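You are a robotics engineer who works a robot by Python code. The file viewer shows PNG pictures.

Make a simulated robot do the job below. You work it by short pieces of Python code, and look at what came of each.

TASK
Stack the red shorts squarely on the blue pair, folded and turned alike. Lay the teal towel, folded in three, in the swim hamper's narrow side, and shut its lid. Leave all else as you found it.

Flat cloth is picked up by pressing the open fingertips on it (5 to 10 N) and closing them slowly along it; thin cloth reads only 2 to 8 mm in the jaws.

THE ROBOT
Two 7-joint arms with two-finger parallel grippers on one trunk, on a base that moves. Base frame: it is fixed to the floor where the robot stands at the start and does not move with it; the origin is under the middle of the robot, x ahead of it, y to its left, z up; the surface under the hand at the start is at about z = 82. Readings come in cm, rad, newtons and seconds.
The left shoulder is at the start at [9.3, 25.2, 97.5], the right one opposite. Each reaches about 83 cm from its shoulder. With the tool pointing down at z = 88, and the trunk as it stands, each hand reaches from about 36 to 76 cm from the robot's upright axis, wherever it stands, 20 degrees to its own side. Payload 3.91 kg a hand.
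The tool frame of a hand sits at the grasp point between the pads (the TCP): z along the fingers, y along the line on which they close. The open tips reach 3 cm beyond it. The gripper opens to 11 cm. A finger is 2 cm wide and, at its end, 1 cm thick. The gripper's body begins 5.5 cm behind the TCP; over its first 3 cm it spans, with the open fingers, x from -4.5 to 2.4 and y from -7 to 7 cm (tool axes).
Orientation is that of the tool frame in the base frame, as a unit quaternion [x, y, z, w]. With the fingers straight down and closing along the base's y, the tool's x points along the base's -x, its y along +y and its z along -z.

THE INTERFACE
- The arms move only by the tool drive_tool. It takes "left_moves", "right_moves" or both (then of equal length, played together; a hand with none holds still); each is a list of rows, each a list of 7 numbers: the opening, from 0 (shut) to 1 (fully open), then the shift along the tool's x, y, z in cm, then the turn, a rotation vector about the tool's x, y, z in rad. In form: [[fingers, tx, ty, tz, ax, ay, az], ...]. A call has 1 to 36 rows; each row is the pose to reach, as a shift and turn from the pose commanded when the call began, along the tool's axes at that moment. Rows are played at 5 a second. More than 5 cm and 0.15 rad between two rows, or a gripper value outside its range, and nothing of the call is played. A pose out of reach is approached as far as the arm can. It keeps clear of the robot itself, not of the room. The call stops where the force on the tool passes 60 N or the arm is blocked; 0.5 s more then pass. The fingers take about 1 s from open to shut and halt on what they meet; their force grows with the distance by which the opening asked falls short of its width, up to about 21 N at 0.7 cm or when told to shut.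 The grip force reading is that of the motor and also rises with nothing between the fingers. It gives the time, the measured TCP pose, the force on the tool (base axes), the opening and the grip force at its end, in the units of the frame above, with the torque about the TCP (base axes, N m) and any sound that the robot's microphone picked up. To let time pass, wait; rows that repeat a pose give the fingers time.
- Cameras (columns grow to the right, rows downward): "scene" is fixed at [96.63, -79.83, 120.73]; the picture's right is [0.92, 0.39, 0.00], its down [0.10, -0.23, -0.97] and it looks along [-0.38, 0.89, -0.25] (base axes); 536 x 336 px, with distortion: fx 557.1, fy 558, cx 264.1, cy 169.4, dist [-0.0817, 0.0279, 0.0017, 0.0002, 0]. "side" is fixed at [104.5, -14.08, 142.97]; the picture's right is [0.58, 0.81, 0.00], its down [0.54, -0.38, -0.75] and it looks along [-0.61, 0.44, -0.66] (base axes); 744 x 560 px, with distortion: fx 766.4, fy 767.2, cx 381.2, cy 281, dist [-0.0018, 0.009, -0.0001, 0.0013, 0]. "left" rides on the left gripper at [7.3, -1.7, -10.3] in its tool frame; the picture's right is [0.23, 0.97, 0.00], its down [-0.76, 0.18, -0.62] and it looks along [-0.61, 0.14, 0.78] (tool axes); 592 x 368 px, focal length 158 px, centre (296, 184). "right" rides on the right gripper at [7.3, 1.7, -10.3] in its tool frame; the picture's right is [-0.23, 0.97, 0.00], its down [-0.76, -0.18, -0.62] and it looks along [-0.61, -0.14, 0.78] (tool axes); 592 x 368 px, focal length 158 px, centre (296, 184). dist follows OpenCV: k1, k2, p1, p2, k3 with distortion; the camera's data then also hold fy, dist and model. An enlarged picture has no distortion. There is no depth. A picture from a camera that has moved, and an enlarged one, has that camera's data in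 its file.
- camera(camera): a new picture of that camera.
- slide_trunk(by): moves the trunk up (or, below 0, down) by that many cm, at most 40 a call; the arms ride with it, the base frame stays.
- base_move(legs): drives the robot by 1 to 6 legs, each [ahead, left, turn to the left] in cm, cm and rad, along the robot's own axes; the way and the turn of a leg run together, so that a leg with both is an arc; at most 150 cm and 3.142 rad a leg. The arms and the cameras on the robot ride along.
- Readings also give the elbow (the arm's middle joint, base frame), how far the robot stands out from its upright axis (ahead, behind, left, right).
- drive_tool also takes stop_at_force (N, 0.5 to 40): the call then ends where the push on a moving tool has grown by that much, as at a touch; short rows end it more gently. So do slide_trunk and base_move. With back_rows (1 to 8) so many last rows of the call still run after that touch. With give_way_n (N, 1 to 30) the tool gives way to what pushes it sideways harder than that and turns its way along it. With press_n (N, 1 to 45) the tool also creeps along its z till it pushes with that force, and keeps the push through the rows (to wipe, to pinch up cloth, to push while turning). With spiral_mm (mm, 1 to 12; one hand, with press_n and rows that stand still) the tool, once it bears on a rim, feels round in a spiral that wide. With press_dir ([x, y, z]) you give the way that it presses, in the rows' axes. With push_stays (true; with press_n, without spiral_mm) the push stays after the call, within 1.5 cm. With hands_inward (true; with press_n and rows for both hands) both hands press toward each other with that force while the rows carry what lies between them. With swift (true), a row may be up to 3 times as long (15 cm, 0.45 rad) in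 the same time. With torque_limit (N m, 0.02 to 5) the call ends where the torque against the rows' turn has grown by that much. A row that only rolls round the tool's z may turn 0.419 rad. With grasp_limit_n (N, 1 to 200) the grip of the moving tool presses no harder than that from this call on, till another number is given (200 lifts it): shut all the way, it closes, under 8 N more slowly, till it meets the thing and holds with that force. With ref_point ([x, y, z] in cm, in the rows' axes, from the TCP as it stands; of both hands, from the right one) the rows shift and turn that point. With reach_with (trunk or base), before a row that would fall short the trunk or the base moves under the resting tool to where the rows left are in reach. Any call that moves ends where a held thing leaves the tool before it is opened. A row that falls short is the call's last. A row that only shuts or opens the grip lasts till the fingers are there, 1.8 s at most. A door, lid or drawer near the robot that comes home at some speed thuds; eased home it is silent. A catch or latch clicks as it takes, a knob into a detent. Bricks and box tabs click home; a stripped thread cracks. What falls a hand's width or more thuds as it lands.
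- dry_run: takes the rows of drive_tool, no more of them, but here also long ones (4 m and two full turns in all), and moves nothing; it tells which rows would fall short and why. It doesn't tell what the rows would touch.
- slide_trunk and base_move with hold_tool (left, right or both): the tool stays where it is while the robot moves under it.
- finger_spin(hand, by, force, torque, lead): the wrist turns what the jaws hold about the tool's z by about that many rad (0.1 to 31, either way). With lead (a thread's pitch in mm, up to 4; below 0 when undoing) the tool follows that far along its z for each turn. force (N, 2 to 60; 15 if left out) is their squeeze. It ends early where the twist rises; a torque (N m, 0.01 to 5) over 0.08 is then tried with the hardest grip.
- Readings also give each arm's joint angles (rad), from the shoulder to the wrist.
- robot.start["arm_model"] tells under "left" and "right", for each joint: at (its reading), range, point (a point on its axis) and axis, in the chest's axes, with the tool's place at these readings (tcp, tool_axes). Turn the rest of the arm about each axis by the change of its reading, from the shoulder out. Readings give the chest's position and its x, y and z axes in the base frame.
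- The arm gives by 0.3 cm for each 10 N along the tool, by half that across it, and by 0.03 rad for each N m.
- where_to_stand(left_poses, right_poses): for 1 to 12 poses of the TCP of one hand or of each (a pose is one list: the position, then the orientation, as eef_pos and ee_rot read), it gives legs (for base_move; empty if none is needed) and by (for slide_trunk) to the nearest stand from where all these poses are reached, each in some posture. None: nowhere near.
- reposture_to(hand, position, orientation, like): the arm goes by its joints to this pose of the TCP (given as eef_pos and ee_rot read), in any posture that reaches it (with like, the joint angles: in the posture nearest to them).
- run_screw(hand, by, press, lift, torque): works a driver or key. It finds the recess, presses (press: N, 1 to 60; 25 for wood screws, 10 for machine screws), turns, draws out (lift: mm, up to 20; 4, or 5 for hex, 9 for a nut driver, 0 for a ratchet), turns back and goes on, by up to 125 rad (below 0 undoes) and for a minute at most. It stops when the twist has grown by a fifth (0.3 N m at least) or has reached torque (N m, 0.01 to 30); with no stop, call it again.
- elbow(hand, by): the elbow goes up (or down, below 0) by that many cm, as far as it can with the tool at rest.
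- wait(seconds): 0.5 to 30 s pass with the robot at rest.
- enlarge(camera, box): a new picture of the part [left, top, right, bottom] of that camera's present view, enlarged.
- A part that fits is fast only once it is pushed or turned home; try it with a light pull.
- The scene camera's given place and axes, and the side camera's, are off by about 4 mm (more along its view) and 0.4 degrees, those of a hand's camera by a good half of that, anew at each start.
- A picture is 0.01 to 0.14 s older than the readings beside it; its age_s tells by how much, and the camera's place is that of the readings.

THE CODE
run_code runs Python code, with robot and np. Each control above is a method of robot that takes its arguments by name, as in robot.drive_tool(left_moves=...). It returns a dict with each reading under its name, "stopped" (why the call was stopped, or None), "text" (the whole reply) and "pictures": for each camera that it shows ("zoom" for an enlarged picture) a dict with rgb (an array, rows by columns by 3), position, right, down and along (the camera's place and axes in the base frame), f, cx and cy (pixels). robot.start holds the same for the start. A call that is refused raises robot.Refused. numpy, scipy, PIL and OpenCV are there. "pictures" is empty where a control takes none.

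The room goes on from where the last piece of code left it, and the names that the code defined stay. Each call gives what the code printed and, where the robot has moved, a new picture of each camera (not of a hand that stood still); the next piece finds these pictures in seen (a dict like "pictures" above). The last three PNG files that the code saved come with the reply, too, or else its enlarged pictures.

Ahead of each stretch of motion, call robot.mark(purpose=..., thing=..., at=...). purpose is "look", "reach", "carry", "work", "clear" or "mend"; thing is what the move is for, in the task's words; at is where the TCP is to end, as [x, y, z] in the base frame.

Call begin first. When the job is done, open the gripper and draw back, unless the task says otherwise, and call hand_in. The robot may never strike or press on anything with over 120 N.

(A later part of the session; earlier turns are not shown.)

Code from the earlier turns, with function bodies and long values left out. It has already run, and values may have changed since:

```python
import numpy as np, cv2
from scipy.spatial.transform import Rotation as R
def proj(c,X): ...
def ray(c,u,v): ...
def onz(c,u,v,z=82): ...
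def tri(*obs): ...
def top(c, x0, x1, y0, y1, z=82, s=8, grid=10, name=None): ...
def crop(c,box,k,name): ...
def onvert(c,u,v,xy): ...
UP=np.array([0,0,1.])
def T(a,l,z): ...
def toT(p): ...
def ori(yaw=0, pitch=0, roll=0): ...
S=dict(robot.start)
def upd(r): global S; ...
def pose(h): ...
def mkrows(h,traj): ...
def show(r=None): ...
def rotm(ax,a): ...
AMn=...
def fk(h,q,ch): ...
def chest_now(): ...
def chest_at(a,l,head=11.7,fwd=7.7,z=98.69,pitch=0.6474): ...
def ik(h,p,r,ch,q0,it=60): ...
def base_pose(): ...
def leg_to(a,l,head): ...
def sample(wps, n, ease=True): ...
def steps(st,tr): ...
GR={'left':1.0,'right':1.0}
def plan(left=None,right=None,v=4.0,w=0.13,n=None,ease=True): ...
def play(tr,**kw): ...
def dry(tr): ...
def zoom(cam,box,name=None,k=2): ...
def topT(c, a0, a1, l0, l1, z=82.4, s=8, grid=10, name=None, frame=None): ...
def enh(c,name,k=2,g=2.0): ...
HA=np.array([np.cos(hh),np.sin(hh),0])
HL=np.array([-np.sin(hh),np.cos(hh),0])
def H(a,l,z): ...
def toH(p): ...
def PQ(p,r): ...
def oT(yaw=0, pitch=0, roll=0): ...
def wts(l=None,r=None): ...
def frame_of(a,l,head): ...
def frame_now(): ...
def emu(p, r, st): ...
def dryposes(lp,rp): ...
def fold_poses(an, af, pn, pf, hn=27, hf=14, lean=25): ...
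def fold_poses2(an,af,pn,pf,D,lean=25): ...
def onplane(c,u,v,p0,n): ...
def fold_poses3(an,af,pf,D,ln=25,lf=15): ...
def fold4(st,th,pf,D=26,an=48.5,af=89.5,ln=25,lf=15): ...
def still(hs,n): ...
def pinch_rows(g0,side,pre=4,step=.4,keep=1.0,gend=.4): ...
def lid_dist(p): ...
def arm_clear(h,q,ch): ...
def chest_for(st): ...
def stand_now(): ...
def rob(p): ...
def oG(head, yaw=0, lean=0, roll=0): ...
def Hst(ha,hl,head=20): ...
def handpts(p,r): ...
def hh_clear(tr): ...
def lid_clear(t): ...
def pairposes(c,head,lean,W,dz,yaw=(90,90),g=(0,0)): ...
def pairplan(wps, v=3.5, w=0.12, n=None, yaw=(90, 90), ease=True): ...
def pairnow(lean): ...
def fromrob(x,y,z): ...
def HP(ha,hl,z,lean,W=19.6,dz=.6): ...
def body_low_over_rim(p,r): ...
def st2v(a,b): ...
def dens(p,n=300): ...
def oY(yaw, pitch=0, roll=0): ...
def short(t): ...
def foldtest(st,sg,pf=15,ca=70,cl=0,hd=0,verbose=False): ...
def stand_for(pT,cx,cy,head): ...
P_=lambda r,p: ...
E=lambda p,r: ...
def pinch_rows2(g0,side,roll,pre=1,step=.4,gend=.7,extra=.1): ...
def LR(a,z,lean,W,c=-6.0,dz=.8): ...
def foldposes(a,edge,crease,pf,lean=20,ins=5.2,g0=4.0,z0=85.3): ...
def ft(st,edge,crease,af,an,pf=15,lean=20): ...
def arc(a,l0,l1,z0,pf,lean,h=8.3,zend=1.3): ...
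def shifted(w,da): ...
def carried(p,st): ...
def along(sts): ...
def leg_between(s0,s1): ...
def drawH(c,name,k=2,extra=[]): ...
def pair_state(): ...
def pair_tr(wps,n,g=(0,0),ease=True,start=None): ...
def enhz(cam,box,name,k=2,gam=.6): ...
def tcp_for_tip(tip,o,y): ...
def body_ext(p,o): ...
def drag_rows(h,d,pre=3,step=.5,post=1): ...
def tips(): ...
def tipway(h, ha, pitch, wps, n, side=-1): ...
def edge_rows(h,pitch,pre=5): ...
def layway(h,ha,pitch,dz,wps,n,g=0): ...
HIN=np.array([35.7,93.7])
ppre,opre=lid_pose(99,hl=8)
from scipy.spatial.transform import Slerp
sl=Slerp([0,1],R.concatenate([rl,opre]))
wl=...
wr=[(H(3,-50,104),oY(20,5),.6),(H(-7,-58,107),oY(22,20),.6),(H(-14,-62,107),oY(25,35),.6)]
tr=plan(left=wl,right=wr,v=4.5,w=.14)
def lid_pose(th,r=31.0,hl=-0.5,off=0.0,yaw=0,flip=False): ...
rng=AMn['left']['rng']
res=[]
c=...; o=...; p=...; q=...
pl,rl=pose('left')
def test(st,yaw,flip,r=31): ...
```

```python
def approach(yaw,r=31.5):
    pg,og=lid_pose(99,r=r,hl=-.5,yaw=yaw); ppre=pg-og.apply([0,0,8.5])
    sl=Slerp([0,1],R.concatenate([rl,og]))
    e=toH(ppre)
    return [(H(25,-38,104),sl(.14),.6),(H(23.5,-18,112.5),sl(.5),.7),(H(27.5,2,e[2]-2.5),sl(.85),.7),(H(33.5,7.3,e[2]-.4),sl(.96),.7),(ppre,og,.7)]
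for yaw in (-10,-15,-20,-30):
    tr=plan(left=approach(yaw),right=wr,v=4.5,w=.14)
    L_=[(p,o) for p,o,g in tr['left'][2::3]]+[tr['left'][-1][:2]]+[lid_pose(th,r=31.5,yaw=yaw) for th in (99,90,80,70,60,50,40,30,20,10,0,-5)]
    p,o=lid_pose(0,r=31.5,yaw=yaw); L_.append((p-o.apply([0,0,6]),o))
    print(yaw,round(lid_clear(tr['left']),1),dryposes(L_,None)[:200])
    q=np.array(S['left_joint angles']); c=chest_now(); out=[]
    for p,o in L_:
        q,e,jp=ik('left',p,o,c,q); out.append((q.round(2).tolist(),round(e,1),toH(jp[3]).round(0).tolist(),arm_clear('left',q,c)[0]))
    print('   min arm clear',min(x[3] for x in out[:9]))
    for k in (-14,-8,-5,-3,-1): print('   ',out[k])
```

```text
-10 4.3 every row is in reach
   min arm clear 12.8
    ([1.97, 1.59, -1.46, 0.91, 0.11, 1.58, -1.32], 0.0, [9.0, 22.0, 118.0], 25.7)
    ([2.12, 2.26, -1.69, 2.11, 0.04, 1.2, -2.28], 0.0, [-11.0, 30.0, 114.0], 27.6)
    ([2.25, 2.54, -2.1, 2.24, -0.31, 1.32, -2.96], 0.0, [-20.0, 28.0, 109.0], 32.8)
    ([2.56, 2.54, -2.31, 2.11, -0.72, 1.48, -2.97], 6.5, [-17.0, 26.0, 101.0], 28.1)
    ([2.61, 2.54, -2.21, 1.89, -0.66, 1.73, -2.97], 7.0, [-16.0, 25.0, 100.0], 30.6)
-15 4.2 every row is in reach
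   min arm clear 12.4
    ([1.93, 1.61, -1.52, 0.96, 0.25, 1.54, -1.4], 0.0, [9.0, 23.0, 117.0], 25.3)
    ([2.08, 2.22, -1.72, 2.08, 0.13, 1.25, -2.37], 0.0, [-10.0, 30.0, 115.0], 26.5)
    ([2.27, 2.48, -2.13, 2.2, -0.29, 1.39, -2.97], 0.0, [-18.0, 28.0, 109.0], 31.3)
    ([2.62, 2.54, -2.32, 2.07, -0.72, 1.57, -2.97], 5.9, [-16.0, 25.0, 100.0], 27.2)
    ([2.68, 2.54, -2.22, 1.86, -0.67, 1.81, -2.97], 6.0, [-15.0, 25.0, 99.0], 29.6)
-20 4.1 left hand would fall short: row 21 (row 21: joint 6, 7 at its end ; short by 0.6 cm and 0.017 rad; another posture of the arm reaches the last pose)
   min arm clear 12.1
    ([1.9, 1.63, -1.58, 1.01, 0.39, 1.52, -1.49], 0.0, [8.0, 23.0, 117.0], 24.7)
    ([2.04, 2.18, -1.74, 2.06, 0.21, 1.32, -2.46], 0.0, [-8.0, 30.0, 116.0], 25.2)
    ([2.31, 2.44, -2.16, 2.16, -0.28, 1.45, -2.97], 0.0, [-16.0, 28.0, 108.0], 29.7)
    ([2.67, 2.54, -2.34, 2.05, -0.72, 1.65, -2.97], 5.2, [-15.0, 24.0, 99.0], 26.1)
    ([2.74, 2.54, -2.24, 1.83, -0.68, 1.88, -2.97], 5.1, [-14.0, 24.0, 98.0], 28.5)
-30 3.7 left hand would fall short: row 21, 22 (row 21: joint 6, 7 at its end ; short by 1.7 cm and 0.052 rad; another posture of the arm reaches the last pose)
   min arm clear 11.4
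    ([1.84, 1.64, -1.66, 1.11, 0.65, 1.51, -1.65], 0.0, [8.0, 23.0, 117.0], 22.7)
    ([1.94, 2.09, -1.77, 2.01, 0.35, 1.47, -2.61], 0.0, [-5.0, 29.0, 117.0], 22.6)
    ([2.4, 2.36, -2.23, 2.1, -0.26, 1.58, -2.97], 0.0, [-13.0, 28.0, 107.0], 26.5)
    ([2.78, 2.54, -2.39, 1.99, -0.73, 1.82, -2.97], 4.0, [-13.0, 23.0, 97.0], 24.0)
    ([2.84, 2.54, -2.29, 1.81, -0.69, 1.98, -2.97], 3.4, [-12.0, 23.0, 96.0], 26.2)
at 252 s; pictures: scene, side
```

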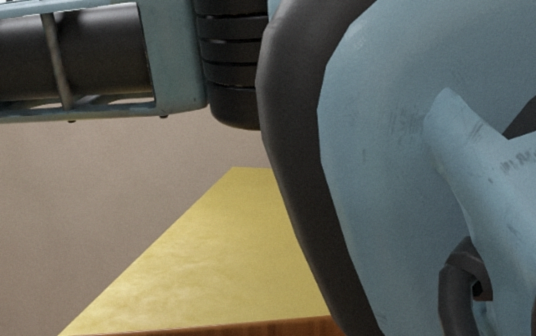

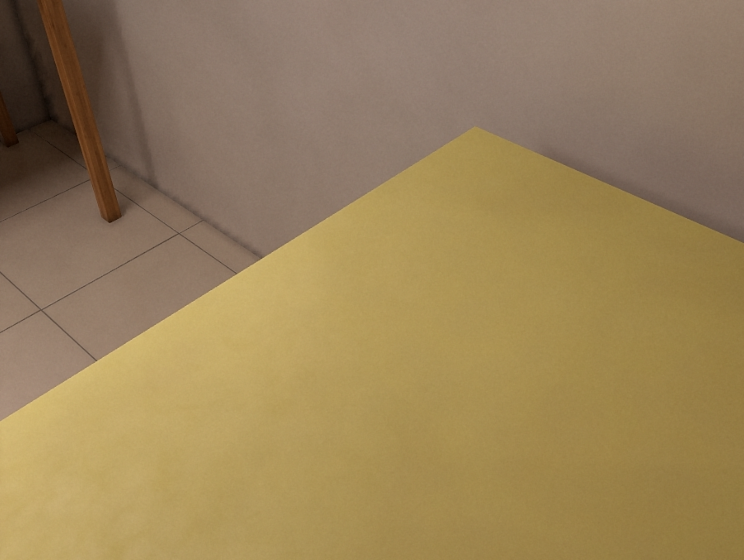

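```python
YW=-12
pg,og=lid_pose(99,r=31,hl=-.5,yaw=YW); ppre=pg-og.apply([0,0,9.5]); e=toH(ppre)
sl=Slerp([0,1],R.concatenate([rl,og]))
wl=[(H(24.5,-38,104),sl(.14),.6),(H(22.5,-18,112.5),sl(.5),.65),(H(26,2.5,e[2]-2.5),sl(.85),.65),(H(32.5,8.8,e[2]-.4),sl(.96),.65),(ppre,og,.65)]
wr=[(H(3,-50,104),oY(22,5),.6),(H(-6,-57,107),oY(28,20),.6),(H(-12,-60,107),oY(36,35),.6)]
tr=plan(left=wl,right=wr,v=4.5,w=.14)
d=dry(tr); print(len(tr['left']),e,round(lid_clear(tr['left']),1),min(hh_clear(tr)),d[:300])
print(dryposes([(p,o) for p,o,g in tr['left'][2::3]]+[tr['left'][-1][:2]]+[lid_pose(th,r=31,yaw=YW) for th in (99,90,80,70,60,50,40,30,20,10,0,-5)],None))
if d.startswith('every'):
    robot.mark(purpose="reach",thing="hamper lid",at=[float(x) for x in pg])
    r=play(tr)
    print(toH(S['left_elbow']),toH(S['right_elbow']))
```

```text
25 [ 40.24   8.79 122.37] 5.3 5.3 every row is in reach
every row is in reach
t 257.8 stopped None base [44.48, -79.7, -0.078] chest [47.96, -80.04, 118.2]
  left [90.37, -17.13, 122.49] T [ 85.02 -35.1  122.49] F [-1.2, -1.4, 2.3] gap 7.27 gf 0.0 q [2.023, 1.58, -1.574, 0.871, 0.176, 1.613, -1.367] elb [57.12, -22.09, 117.59]
  right [81.79, -103.02, 107.07] T [  59.2  -117.47  107.07] F [0.5, 0.1, -0.2] gap 6.51 gf 0.0 q [1.869, 1.248, -1.25, 2.438, 1.546, -1.155, 0.316] elb [58.59, -136.91, 116.99]
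   err left [0.25 0.04 0.12] 0.007
   err right [-0.03  0.13  0.07] 0.008
[  9.58  21.95 117.59] [-49.5  -76.51 116.99]
at 258 s; pictures: scene, right, left, side
```

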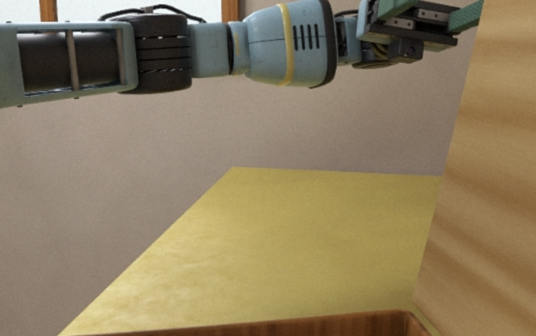

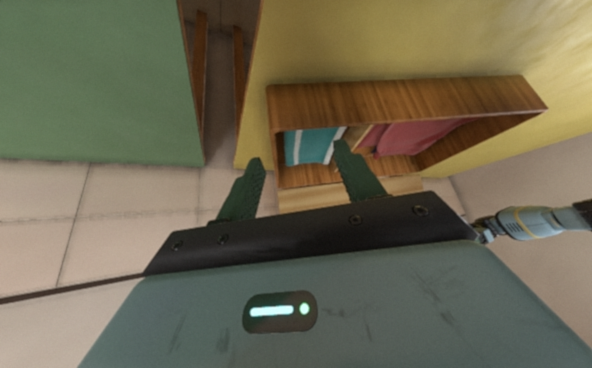

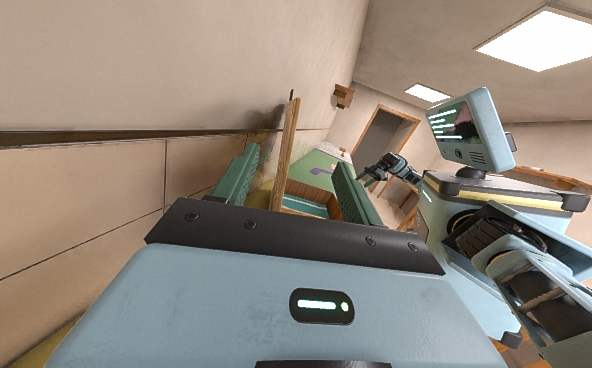

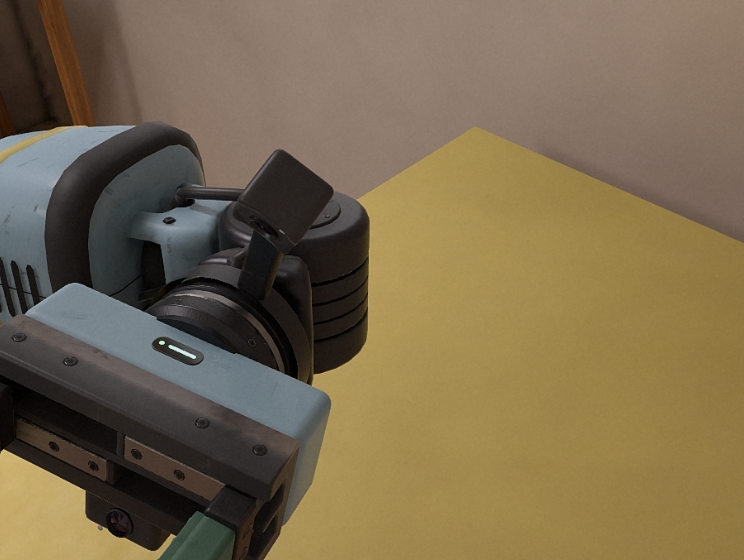

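```python
cl20=enhz('left',[225,75,365,215],'/tmp/z1.png',gam=.8)
cl21=enhz('left',[262,78,322,116],'/tmp/z2.png',gam=.7)
cr20=enhz('right',[400,40,592,200],'/tmp/z3.png',gam=.7)
cS=robot.camera(camera='scene')['pictures']['scene']
print(toH(cl20['position']),toH(cr20['position']))
```

```text
[ 43.03  20.21 127.27] [-23.75 -61.4  111.29]
at 258 s; pictures: z1.png, z2.png, z3.png
```

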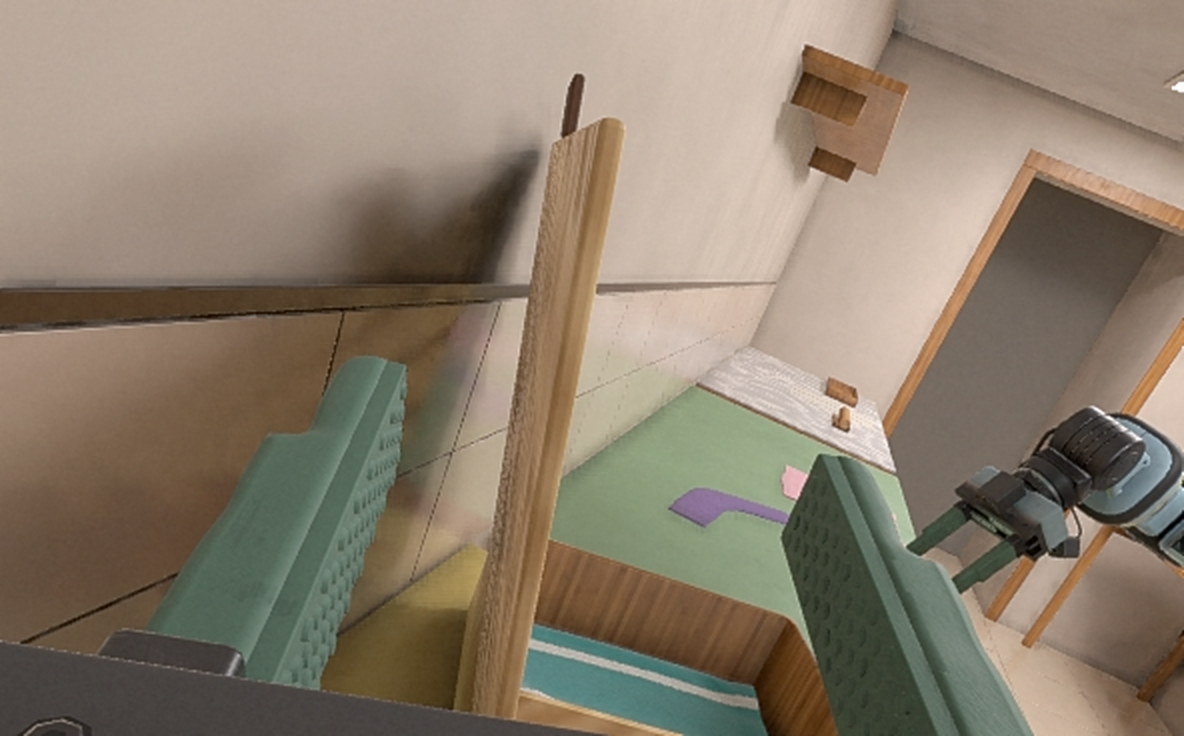

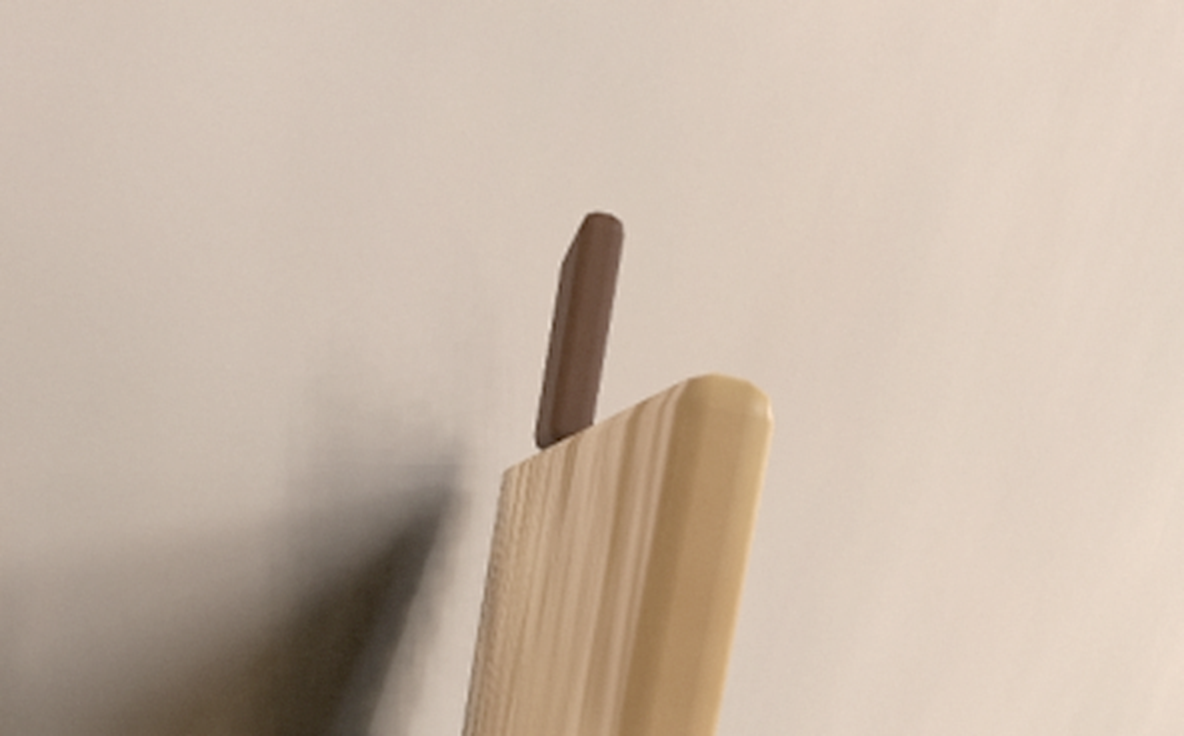

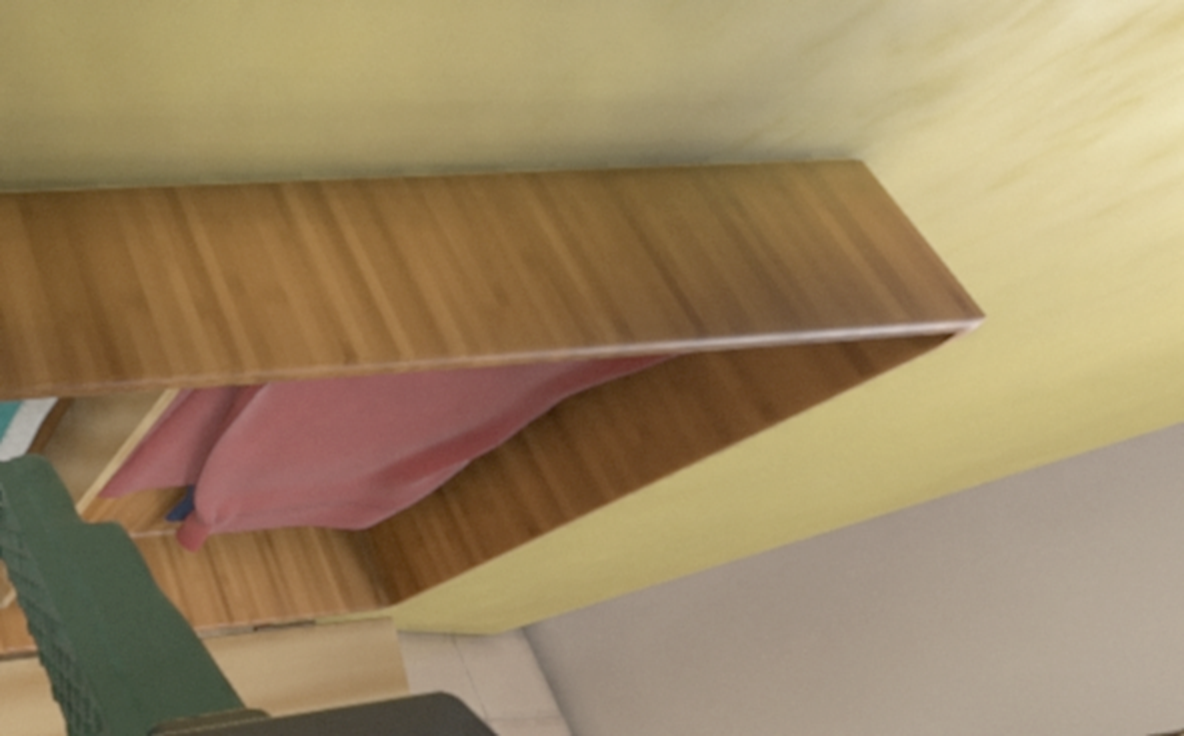

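```python
def onH(c,u,v,hl): return toH(onplane(c,u,v,H(0,hl,0),HL))
for hl in (0.3,-0.3):
    print('hl',hl)
    for nm,c,u,v in [('top inner',cl21,772,415),('top mid',cl21,722,374),('top outer',cl21,683,385),('inner low',cl21,717,730),('outer low',cl21,628,730),('inner 2',cl20,517,715),('outer 2',cl20,495,715),('inner 3',cl20,575,400),('outer 3',cl20,553,400)]:
        print('  ',nm,onH(c,u/2,v/2,hl))
print('far top outer',onH(cl21,505/2,470/2,-61.3))
for hl in (-26,-27,-28,-34):
    print('tab',hl,[onH(cl21,u/2,v/2,hl).tolist() for u,v in [(600,212),(624,232),(583,225),(594,424),(553,442),(562,262),(536,440)]])
# lid's left edge in the scene picture
g=cS['rgb'].astype(float); pts=[]
for v in range(60,300,30):
    row=g[v,380:520]; d=np.abs(np.diff(row,axis=0)).sum(1); u=380+int(d.argmax())+.5; pts.append((u,v))
print(pts)
for u,v in pts: print([onH(cS,u,v,hl).round(1).tolist() for hl in (0.3,)],end=' ')
print()
for nm,u,v in [('lid low left corner',393,617),('lid left edge',408,690),('back-left rim',395,603),('front-left rim',985,318),('front-left base',862,160)]:
    print(nm,onH(cr20,u/2,v/2,.3),toH(onz(cr20,u/2,v/2,93.5)))
```

```text
hl 0.3
   top inner [ 41.64   0.3  128.24]
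   top mid [ 41.99   0.3  128.32]
   top outer [ 42.17   0.3  128.19]
   inner low [ 41.31   0.3  126.58]
   outer low [ 41.8    0.3  126.38]
   inner 2 [ 38.75   0.3  113.03]
   outer 2 [ 39.36   0.3  112.81]
   inner 3 [ 40.53   0.3  122.4 ]
   outer 3 [ 41.03   0.3  122.21]
hl -0.3
   top inner [ 41.6   -0.3  128.27]
   top mid [ 41.96  -0.3  128.35]
   top outer [ 42.15  -0.3  128.21]
   inner low [ 41.26  -0.3  126.55]
   outer low [ 41.77  -0.3  126.35]
   inner 2 [ 38.63  -0.3  112.6 ]
   outer 2 [ 39.25  -0.3  112.38]
   inner 3 [ 40.46  -0.3  122.25]
   outer 3 [ 40.97  -0.3  122.06]
far top outer [ 42.78 -61.3  127.82]
tab -26 [[42.78, -26.0, 130.83], [42.41, -26.0, 130.74], [42.93, -26.0, 130.61], [41.97, -26.0, 128.53], [42.41, -26.0, 128.13], [43.04, -26.0, 130.12], [42.63, -26.0, 128.07]]
tab -27 [[42.77, -27.0, 130.9], [42.39, -27.0, 130.81], [42.93, -27.0, 130.68], [41.95, -27.0, 128.56], [42.39, -27.0, 128.15], [43.04, -27.0, 130.18], [42.62, -27.0, 128.09]]
tab -28 [[42.77, -28.0, 130.98], [42.38, -28.0, 130.89], [42.93, -28.0, 130.75], [41.93, -28.0, 128.59], [42.38, -28.0, 128.17], [43.04, -28.0, 130.24], [42.61, -28.0, 128.1]]
tab -34 [[42.73, -34.0, 131.44], [42.3, -34.0, 131.34], [42.91, -34.0, 131.19], [41.79, -34.0, 128.75], [42.3, -34.0, 128.28], [43.04, -34.0, 130.61], [42.56, -34.0, 128.21]]
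[(418.5, 60), (462.5, 90), (455.5, 120), (448.5, 150), (446.5, 180), (433.5, 210), (426.5, 240), (418.5, 270)]
[[34.4, 0.3, 117.9]] [[39.0, 0.3, 115.2]] [[38.6, 0.3, 112.4]] [[38.1, 0.3, 109.5]] [[38.1, 0.3, 106.5]] [[37.0, 0.3, 103.5]] [[36.5, 0.3, 100.4]] [[35.9, 0.3, 97.3]] 
lid low left corner [35.37  0.3  94.31] [38.18  3.23 93.5 ]
lid left edge [ 36.7    0.3  101.11] [81.94 46.47 93.5 ]
back-left rim [34.65  0.3  93.18] [33.61 -0.8  93.5 ]
front-left rim [-0.11  0.3  92.68] [-1.15 -2.41 93.5 ]
front-left base [-1.000e-02  3.000e-01  8.221e+01] [ -9.23 -23.65  93.5 ]
at 258 s; pictures: none, as the robot has not moved
```

```python
HIN=np.array([35.55,93.45])
pg,og=lid_pose(99.8,r=31,hl=.7,yaw=YW)
print(toH(pg))
tr=plan(left=[(pg-og.apply([0,0,3.5]),og,.45),(pg,og,.25)],v=1.7)
r=play(tr)
r=play({'left':[(pg,og,.12),(pg,og,0),(pg,og,0)]},grasp_limit_n=6)
print(np.round([np.dot(S['left_wrist_force'],x) for x in(HA,HL,UP)],1),S['left_moment'])
_=enhz('left',[225,60,365,215],'/tmp/z1.png',gam=.8)
print(dryposes([lid_pose(th,r=31,hl=.7,yaw=YW) for th in (95,90,80,70,60,50,40,30,20,10,5,0)],None))
```

```text
[ 40.83   0.7  124.  ]
t 259.2 stopped None base [44.48, -79.7, -0.078] chest [47.97, -80.04, 118.2]
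  left [94.94, -23.73, 123.92] T [ 88.16 -42.49 123.92] F [-1.5, -1.0, 2.1] gap 2.74 gf 0.1 q [2.016, 1.581, -1.525, 1.134, 0.15, 1.339, -1.358] elb [57.11, -22.12, 117.71]
  right [81.82, -103.02, 107.06] T [  59.23 -117.47  107.06] F [0.3, -0.1, -0.1] gap 6.51 gf 0.0 q [1.869, 1.246, -1.251, 2.436, 1.546, -1.157, 0.316] elb [58.59, -136.91, 116.99]
   err left [ 0.07  0.02 -0.08] 0.003
t 261.3 stopped None base [44.48, -79.7, -0.078] chest [47.98, -80.02, 118.2]
  left [94.89, -23.73, 123.97] T [ 88.11 -42.48 123.97] F [-0.4, -0.8, 2.5] gap 0.6 gf 5.4 q [2.012, 1.59, -1.525, 1.148, 0.159, 1.325, -1.365] elb [56.78, -22.0, 117.69]
  right [81.83, -103.01, 107.06] T [  59.24 -117.46  107.06] F [0.3, 0.0, 0.0] gap 6.51 gf 0.1 q [1.869, 1.248, -1.251, 2.436, 1.546, -1.157, 0.316] elb [58.59, -136.91, 116.99]
   err left [ 0.02  0.02 -0.03] 0.01
[-0.8 -0.5  2.5] [0.35, 0.19, 0.3]
left hand would fall short: row 10, 11, 12 (row 10: joint 2, 7 at its end ; short by 3.1 cm and 0.105 rad; another posture of the arm reaches the last pose)
at 261 s; pictures: scene, left, side, z1.png
```

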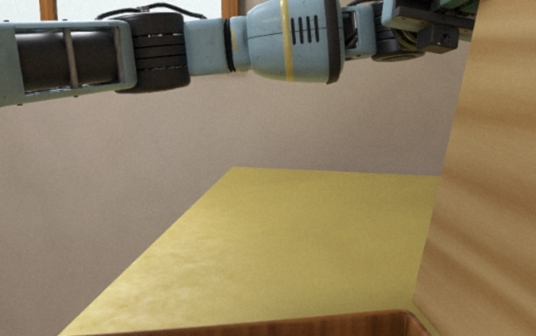

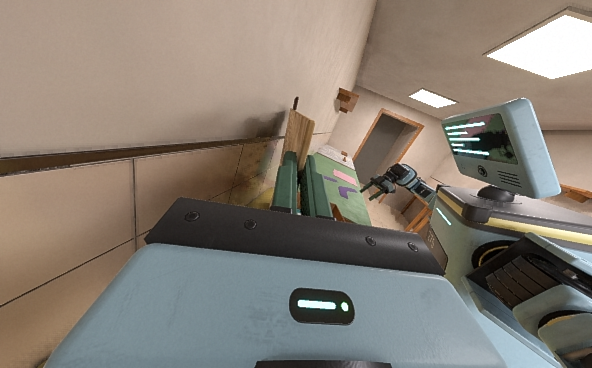

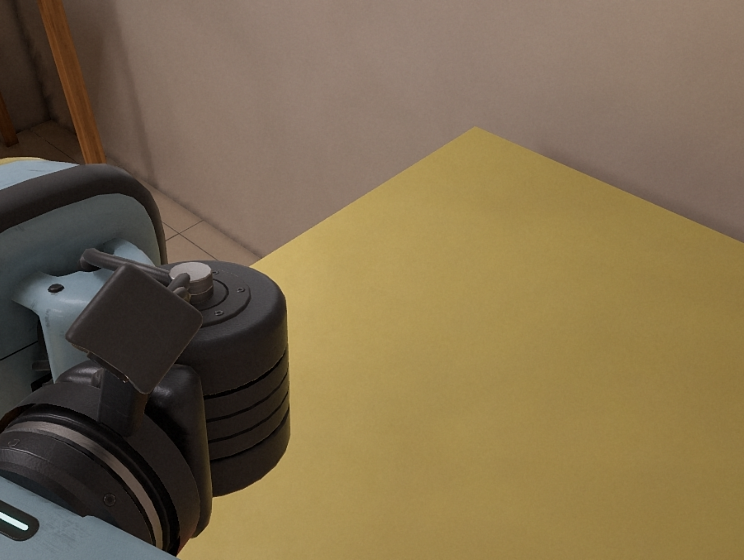

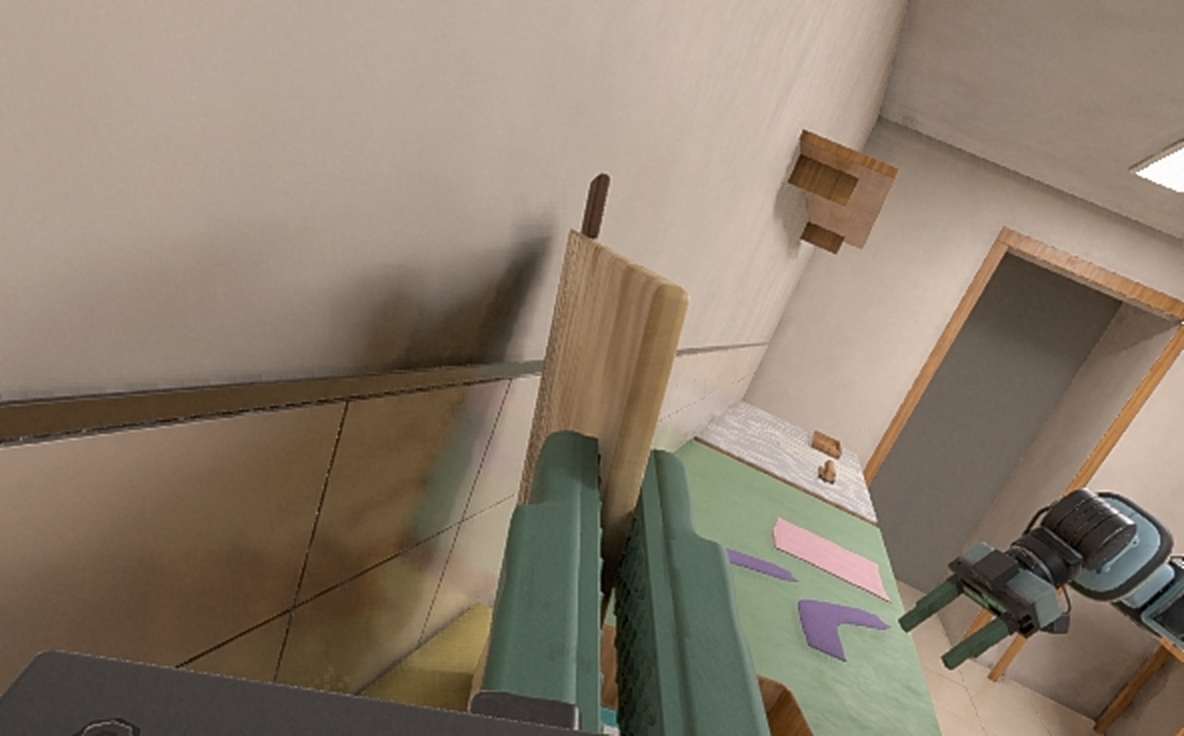

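```python
def tab_pose(th,back=0,yaw=-35,r=36.95,hl=-30.0,off=0.0):
    t=np.radians(th); e=np.array([-np.cos(t),np.sin(t)]); nrm=np.array([np.sin(t),np.cos(t)])
    q=HIN+r*e+off*nrm
    o=R.from_rotvec(HL*t)*oY(20+yaw,0,90)
    return H(q[0],hl,q[1])-o.apply([0,0,3+back]),o
def arc(th0,th1,n):
    u=np.arange(1,n+1)/n; u=.45*u+.55*(3*u**2-2*u**3)
    return [(*lid_pose(th0+(th1-th0)*x,r=31,hl=.7,yaw=YW),0) for x in u]
for th1 in (20,16):
  for yaw in (-35,-25):
    pp,oo=tab_pose(th1,back=6.5,yaw=yaw)
    pr,rr=pose('right'); sl=Slerp([0,1],R.concatenate([rr,oo]))
    tr={'left':arc(99.8,th1,24),'right':sample([(pr,rr,GR['right']),(H(-12,-48,106),sl(.55),.5),(pp,oo,.4)],24)}
    print(th1,yaw,toH(pp),steps((*pose('left'),0),tr['left']),steps((pr,rr,0),tr['right']),dry(tr)[:250])
    print('   ',dryposes(None,[x[:2] for x in tr['right'][3::4]]+[tab_pose(t,yaw=yaw) for t in(th1,10,0,-2)]+[tab_pose(0,back=8,yaw=yaw)]))
    print('    min radius',min(np.hypot(*(toH(x)[[0,2]]-HIN)) for a in tr['right'] for x in handpts(a[0],a[1])))
    q=np.array(S['right_joint angles']); c=chest_now()
    for p,o in [x[:2] for x in tr['right'][5::6]]+[tab_pose(t,yaw=yaw) for t in(th1,0)]:
        q,e,jp=ik('right',p,o,c,q)
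    print('   ',q.round(2),e,toH(jp[3]),rob(jp[5]))
```

```text
20 -35 [ -4.29 -37.78 107.95] (np.float64(2.2897661832033736), np.float64(0.07388022659931873)) (np.float64(1.3485903340830876), np.float64(0.08796633542275306)) every row is in reach
    every row is in reach
    min radius 40.68194931416143
    [ 1.34  0.62 -1.72  2.1   0.77  0.15  1.66] 0.0011062825692284713 [-33.42 -71.11  99.98] [ 30.4 -12.   93.4]
20 -25 [ -2.94 -38.61 107.46] (np.float64(2.2897661832033736), np.float64(0.07388022659931873)) (np.float64(1.3578728964240538), np.float64(0.08865248998232406)) every row is in reach
    every row is in reach
    min radius 39.69516847174225
    [ 0.96  0.54 -1.2   1.99  2.12 -0.54  0.2 ] 0.008532276958910949 [-37.16 -65.8   92.62] [ 34.2 -11.6  93.5]
16 -35 [ -5.21 -37.78 105.14] (np.float64(2.4044852285251723), np.float64(0.07758349610304387)) (np.float64(1.2884421425707708), np.float64(0.08693863993358354)) every row is in reach
    every row is in reach
    min radius 40.6752271044674
    [ 1.37  0.61 -1.75  2.1   0.9   0.17  1.54] 0.009607936429479205 [-32.94 -71.33 100.59] [ 30.3 -12.   93.5]
16 -25 [ -3.83 -38.61 104.74] (np.float64(2.4044852285251723), np.float64(0.07758349610304387)) (np.float64(1.3005604666756072), np.float64(0.08732491728614193)) every row is in reach
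    every row is in reach
    min radius 39.69721904617501
    [ 0.97  0.54 -1.22  1.99  2.14 -0.53  0.18] 0.0013103686869584406 [-37.01 -66.05  92.88] [ 34.2 -11.6  93.4]
at 261 s; pictures: scene, side
```

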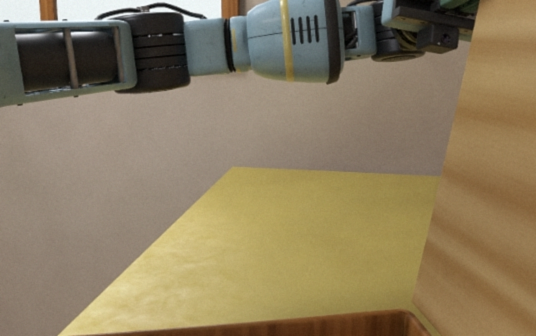

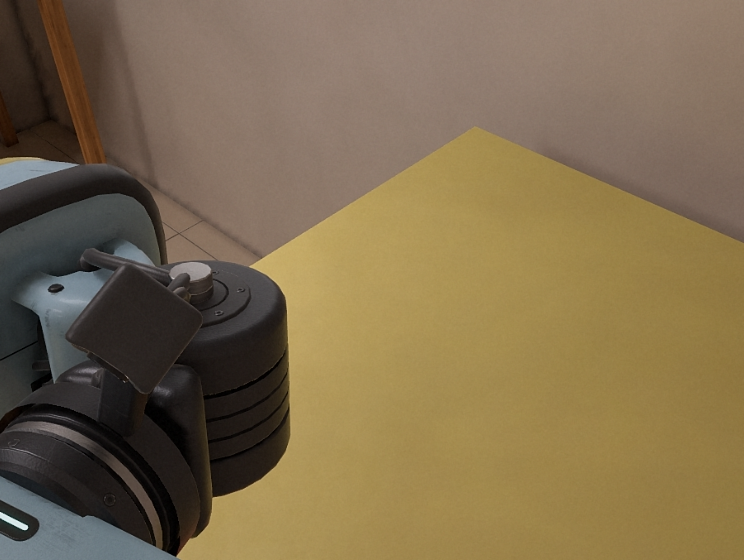

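```python
TH=18; TY=-37
pp,oo=tab_pose(TH,back=6.5,yaw=TY)
pr,rr=pose('right'); sl=Slerp([0,1],R.concatenate([rr,oo]))
tr={'left':arc(99.8,TH,24),'right':sample([(pr,rr,GR['right']),(H(-12,-48,106),sl(.55),.5),(pp,oo,.4)],24)}
d=dry(tr); print(d[:200])
if d.startswith('every'):
    robot.mark(purpose="work",thing="hamper lid (swing it shut)",at=[float(x) for x in tr['left'][-1][0]])
    r=play(tr)
    print(np.round([np.dot(S['left_wrist_force'],x) for x in(HA,HL,UP)],1),S['left_moment'],toH(S['left_elbow']),toH(S['right_elbow']))
    print([l for l in r['text'].split('\n') if 'sound' in l.lower() or 'heard' in l.lower()])
    cr21=enhz('right',[200,40,400,215],'/tmp/z1.png',gam=.7)
```

```text
every row is in reach
t 266.5 stopped None base [44.48, -79.69, -0.078] chest [47.99, -80.06, 118.15]
  left [64.94, -42.16, 103.24] T [ 55.04 -54.45 103.24] F [-2.5, -5.2, -1.0] gap 0.62 gf 5.5 q [2.325, 2.562, -2.133, 2.176, -0.363, 1.429, -2.955] elb [29.31, -32.9, 106.71]
  right [75.85, -80.48, 106.63] T [ 57.95 -94.19 106.63] F [0.5, -0.1, -0.1] gap 4.41 gf 0.1 q [1.536, 0.815, -1.391, 2.416, 1.358, -0.318, 1.733] elb [68.81, -129.2, 107.32]
   err left [-0.35 -0.14  0.21] 0.011
   err right [-0.12 -0.06 -0.  ] 0.003
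[-4.9 -3.1 -1. ] [0.21, 0.16, 0.04] [-19.76  27.36 106.71] [-36.75 -75.32 107.32]
[]
at 267 s; pictures: scene, right, left, side, z1.png
```

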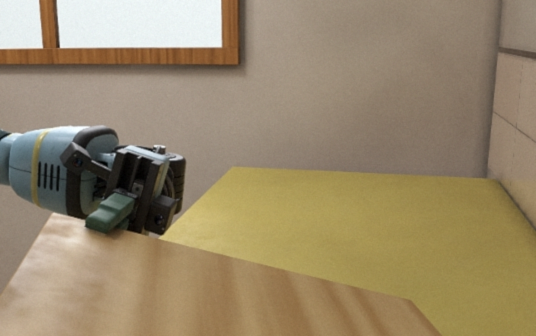

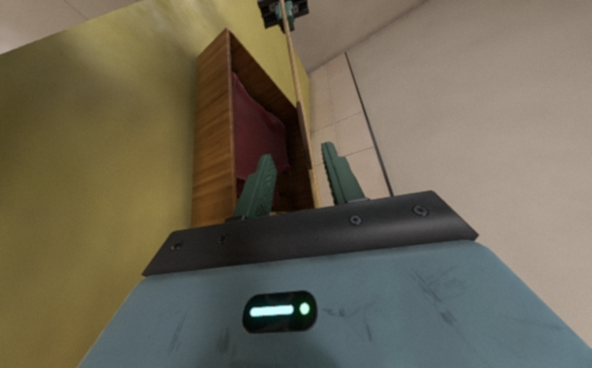

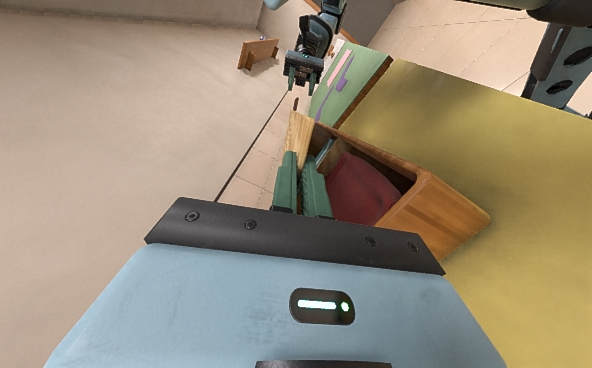

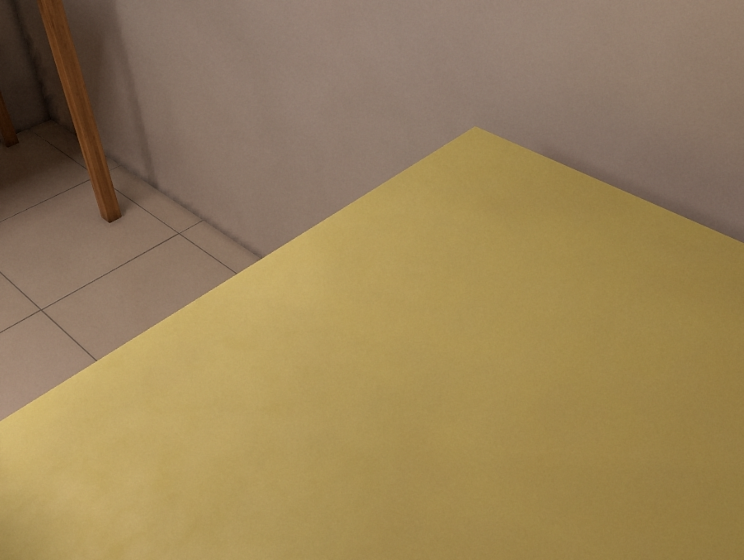

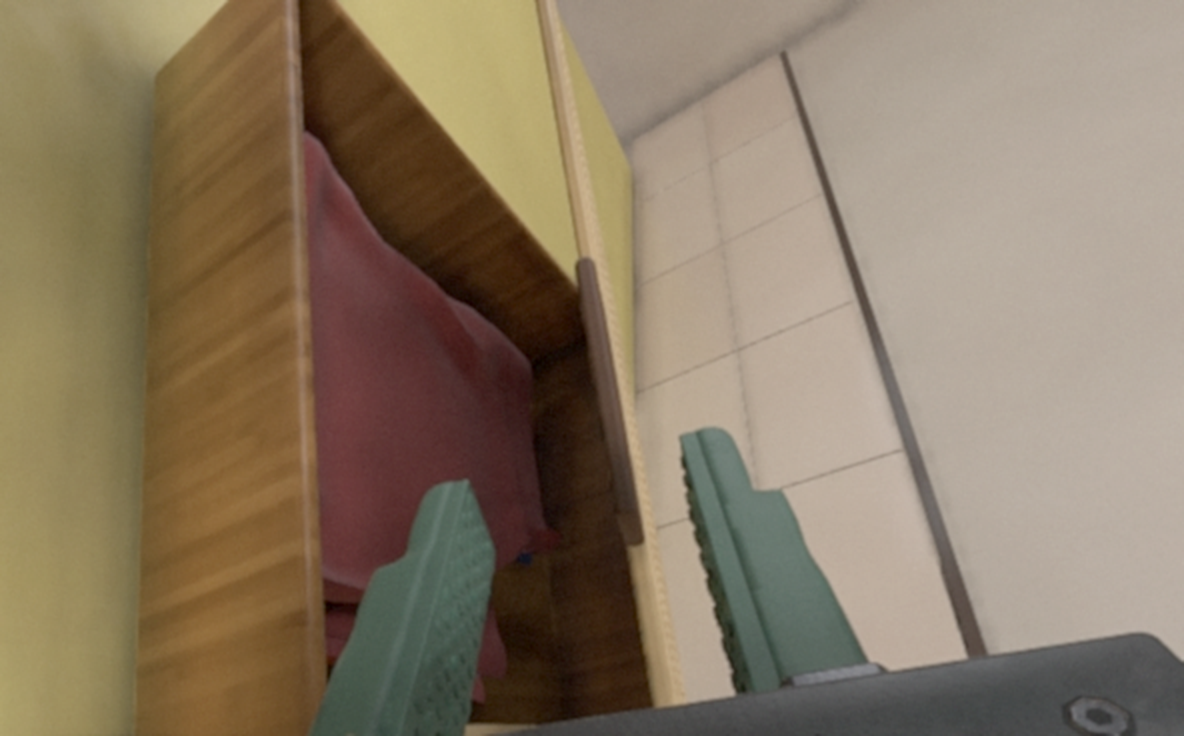

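```python
def lidco(p):
    h=toH(p); d=h[[0,2]]-HIN; return np.array([np.hypot(*d),np.degrees(np.arctan2(d[1],-d[0])),h[1]])
def on_r(c,u,v,r0):
    o,d=ray(c,u,v); ts=np.arange(0,90,.02); P=o+ts[:,None]*d
    hh=np.stack([(P-H(0,0,0))@HA,P[:,2]],1)-HIN; rr=np.hypot(hh[:,0],hh[:,1]); i=np.argmax(rr<r0)
    return lidco(P[i]).round(2)
cr22=enhz('right',[280,90,330,180],'/tmp/z1.png',gam=.7)
for nm,u,v in [('far outer',585,260),('near outer',626,512),('near root',637,542),('lid edge',660,640),('lid edge',560,80)]:
    print(nm,[on_r(cr21,u/2,v/2,r0).tolist() for r0 in (35.3,38.0)])
cl22=enhz('left',[262,50,342,130],'/tmp/z2.png',gam=.8)
print(lidco(pose('left')[0]),lidco(pose('right')[0]))
```

```text
far outer [[35.29, 19.26, -23.86], [37.99, 19.37, -26.3]]
near outer [[35.29, 19.21, -33.42], [37.99, 19.32, -34.52]]
near root [[35.29, 19.5, -34.46], [37.99, 19.56, -35.42]]
lid edge [[35.29, 19.8, -37.6], [38.0, 19.8, -38.12]]
lid edge [[35.29, 19.57, -15.57], [38.0, 19.62, -19.17]]
[31.42393515 18.15242186  0.76      ] [ 42.79037859  17.93953539 -37.57      ]
at 267 s; pictures: z1.png, z2.png
```

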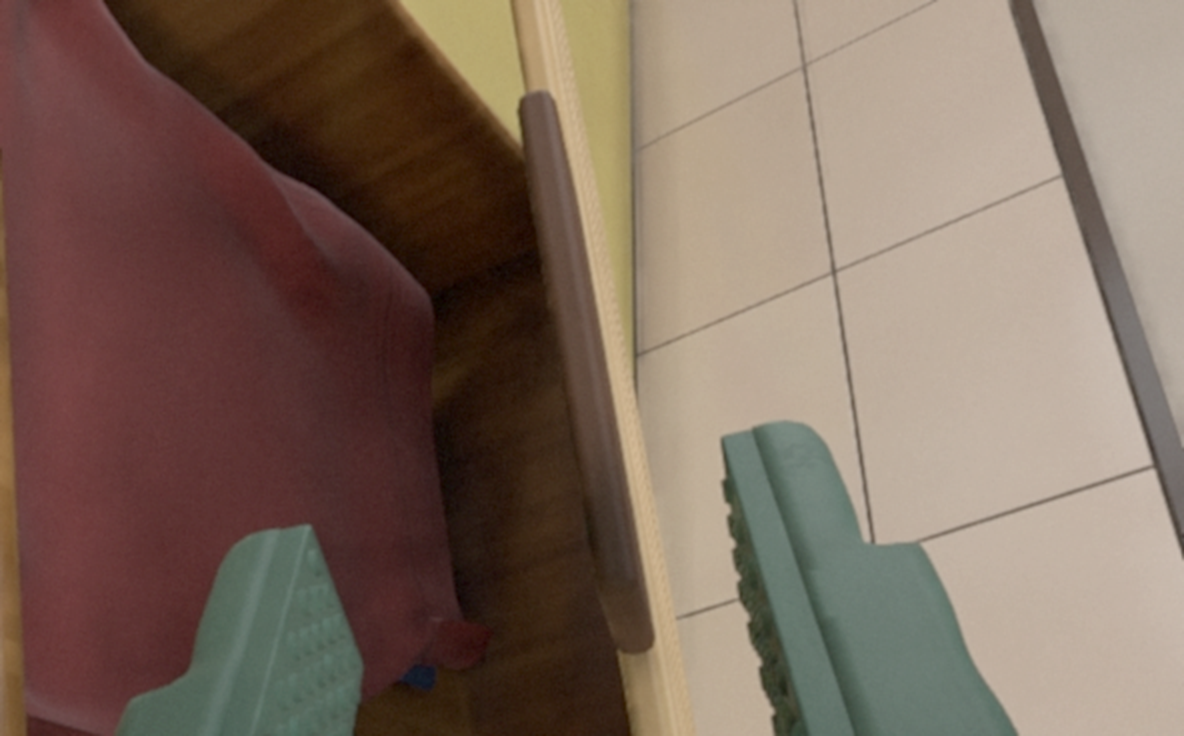

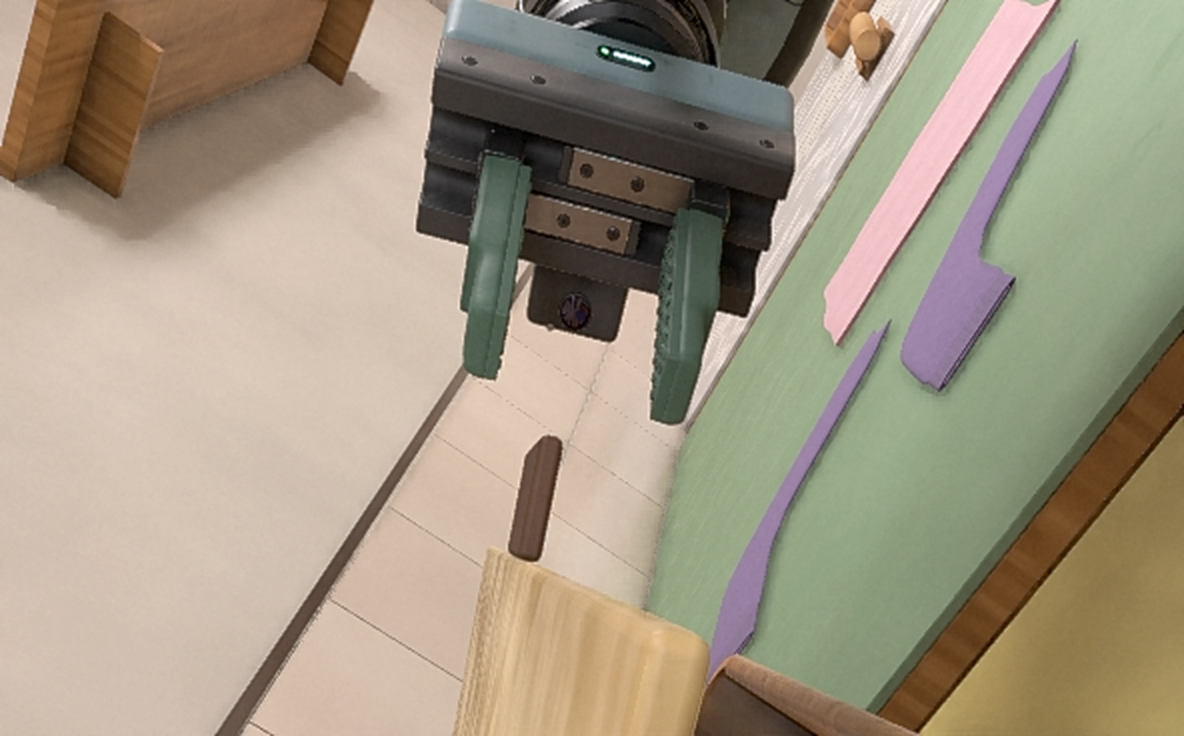

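```python
pt,ot=tab_pose(19.3,yaw=TY,r=37.3,hl=-29.8)
robot.mark(purpose="reach",thing="hamper lid's tab",at=[float(x) for x in pt])
tr=plan(right=[(pt-ot.apply([0,0,2.5]),ot,.33),(pt,ot,.22)],v=1.5)
r=play(tr)
_=enhz('left',[262,60,342,140],'/tmp/z2.png',gam=.8)
print(np.round([np.dot(S['right_wrist_force'],x) for x in(HA,HL,UP)],1))
if r['stopped'] is None and np.linalg.norm(S['right_wrist_force'])<4:
    r=play({'right':[(pt,ot,.1),(pt,ot,0),(pt,ot,0)]},grasp_limit_n=6)
    for h in('left','right'): print(h,np.round([np.dot(S[h+'_wrist_force'],x) for x in(HA,HL,UP)],1))
_=enhz('right',[230,90,370,215],'/tmp/z1.png',gam=.7)
pl,rl=pose('left')
for name,e in [('a',(H(12,9,107),lid_pose(30,yaw=YW)[1])),('b',(H(10,8,106),lid_pose(26,yaw=YW)[1]))]:
    tl=[(pl,rl,.3),(pl,rl,.4)]+sample([(pl,rl,.4),(pl-rl.apply([0,0,4.5]),rl,.45),(*e,.6)],8)
    print(name,dry({'left':tl})[:300])
```

```text
t 268.1 stopped None base [44.48, -79.7, -0.078] chest [47.98, -80.08, 118.11]
  left [64.94, -42.16, 103.21] T [ 55.04 -54.45 103.21] F [-3.3, -5.1, -0.9] gap 0.62 gf 5.5 q [2.325, 2.562, -2.133, 2.176, -0.363, 1.431, -2.953] elb [29.3, -32.8, 106.7]
  right [76.27, -73.93, 106.29] T [ 59.69 -87.86 106.29] F [0.7, -0.1, -0.1] gap 2.44 gf 0.1 q [1.452, 0.559, -1.326, 2.323, 1.047, -0.459, 2.007] elb [72.71, -122.49, 103.21]
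   err right [ 0.01 -0.02 -0.08] 0.007
[ 0.5 -0.5 -0.1]
t 270.0 stopped None base [44.48, -79.7, -0.078] chest [48.0, -80.1, 118.11]
  left [64.99, -42.11, 103.3] T [ 55.1  -54.41 103.3 ] F [-3.5, -4.1, 3.5] gap 0.62 gf 5.4 q [2.325, 2.56, -2.129, 2.176, -0.36, 1.431, -2.953] elb [29.3, -32.8, 106.7]
  right [76.31, -73.91, 106.37] T [ 59.74 -87.85 106.37] F [1.6, -0.9, -0.1] gap 0.62 gf 8.8 q [1.447, 0.555, -1.319, 2.327, 1.033, -0.471, 2.014] elb [72.71, -122.4, 103.0]
   err right [ 0.05 -0.   -0.  ] 0.006
left [-5.1 -1.6  3.5]
right [ 0.9 -1.6 -0.1]
a every row is in reach
b every row is in reach
at 270 s; pictures: scene, right, side, z2.png, z1.png
```

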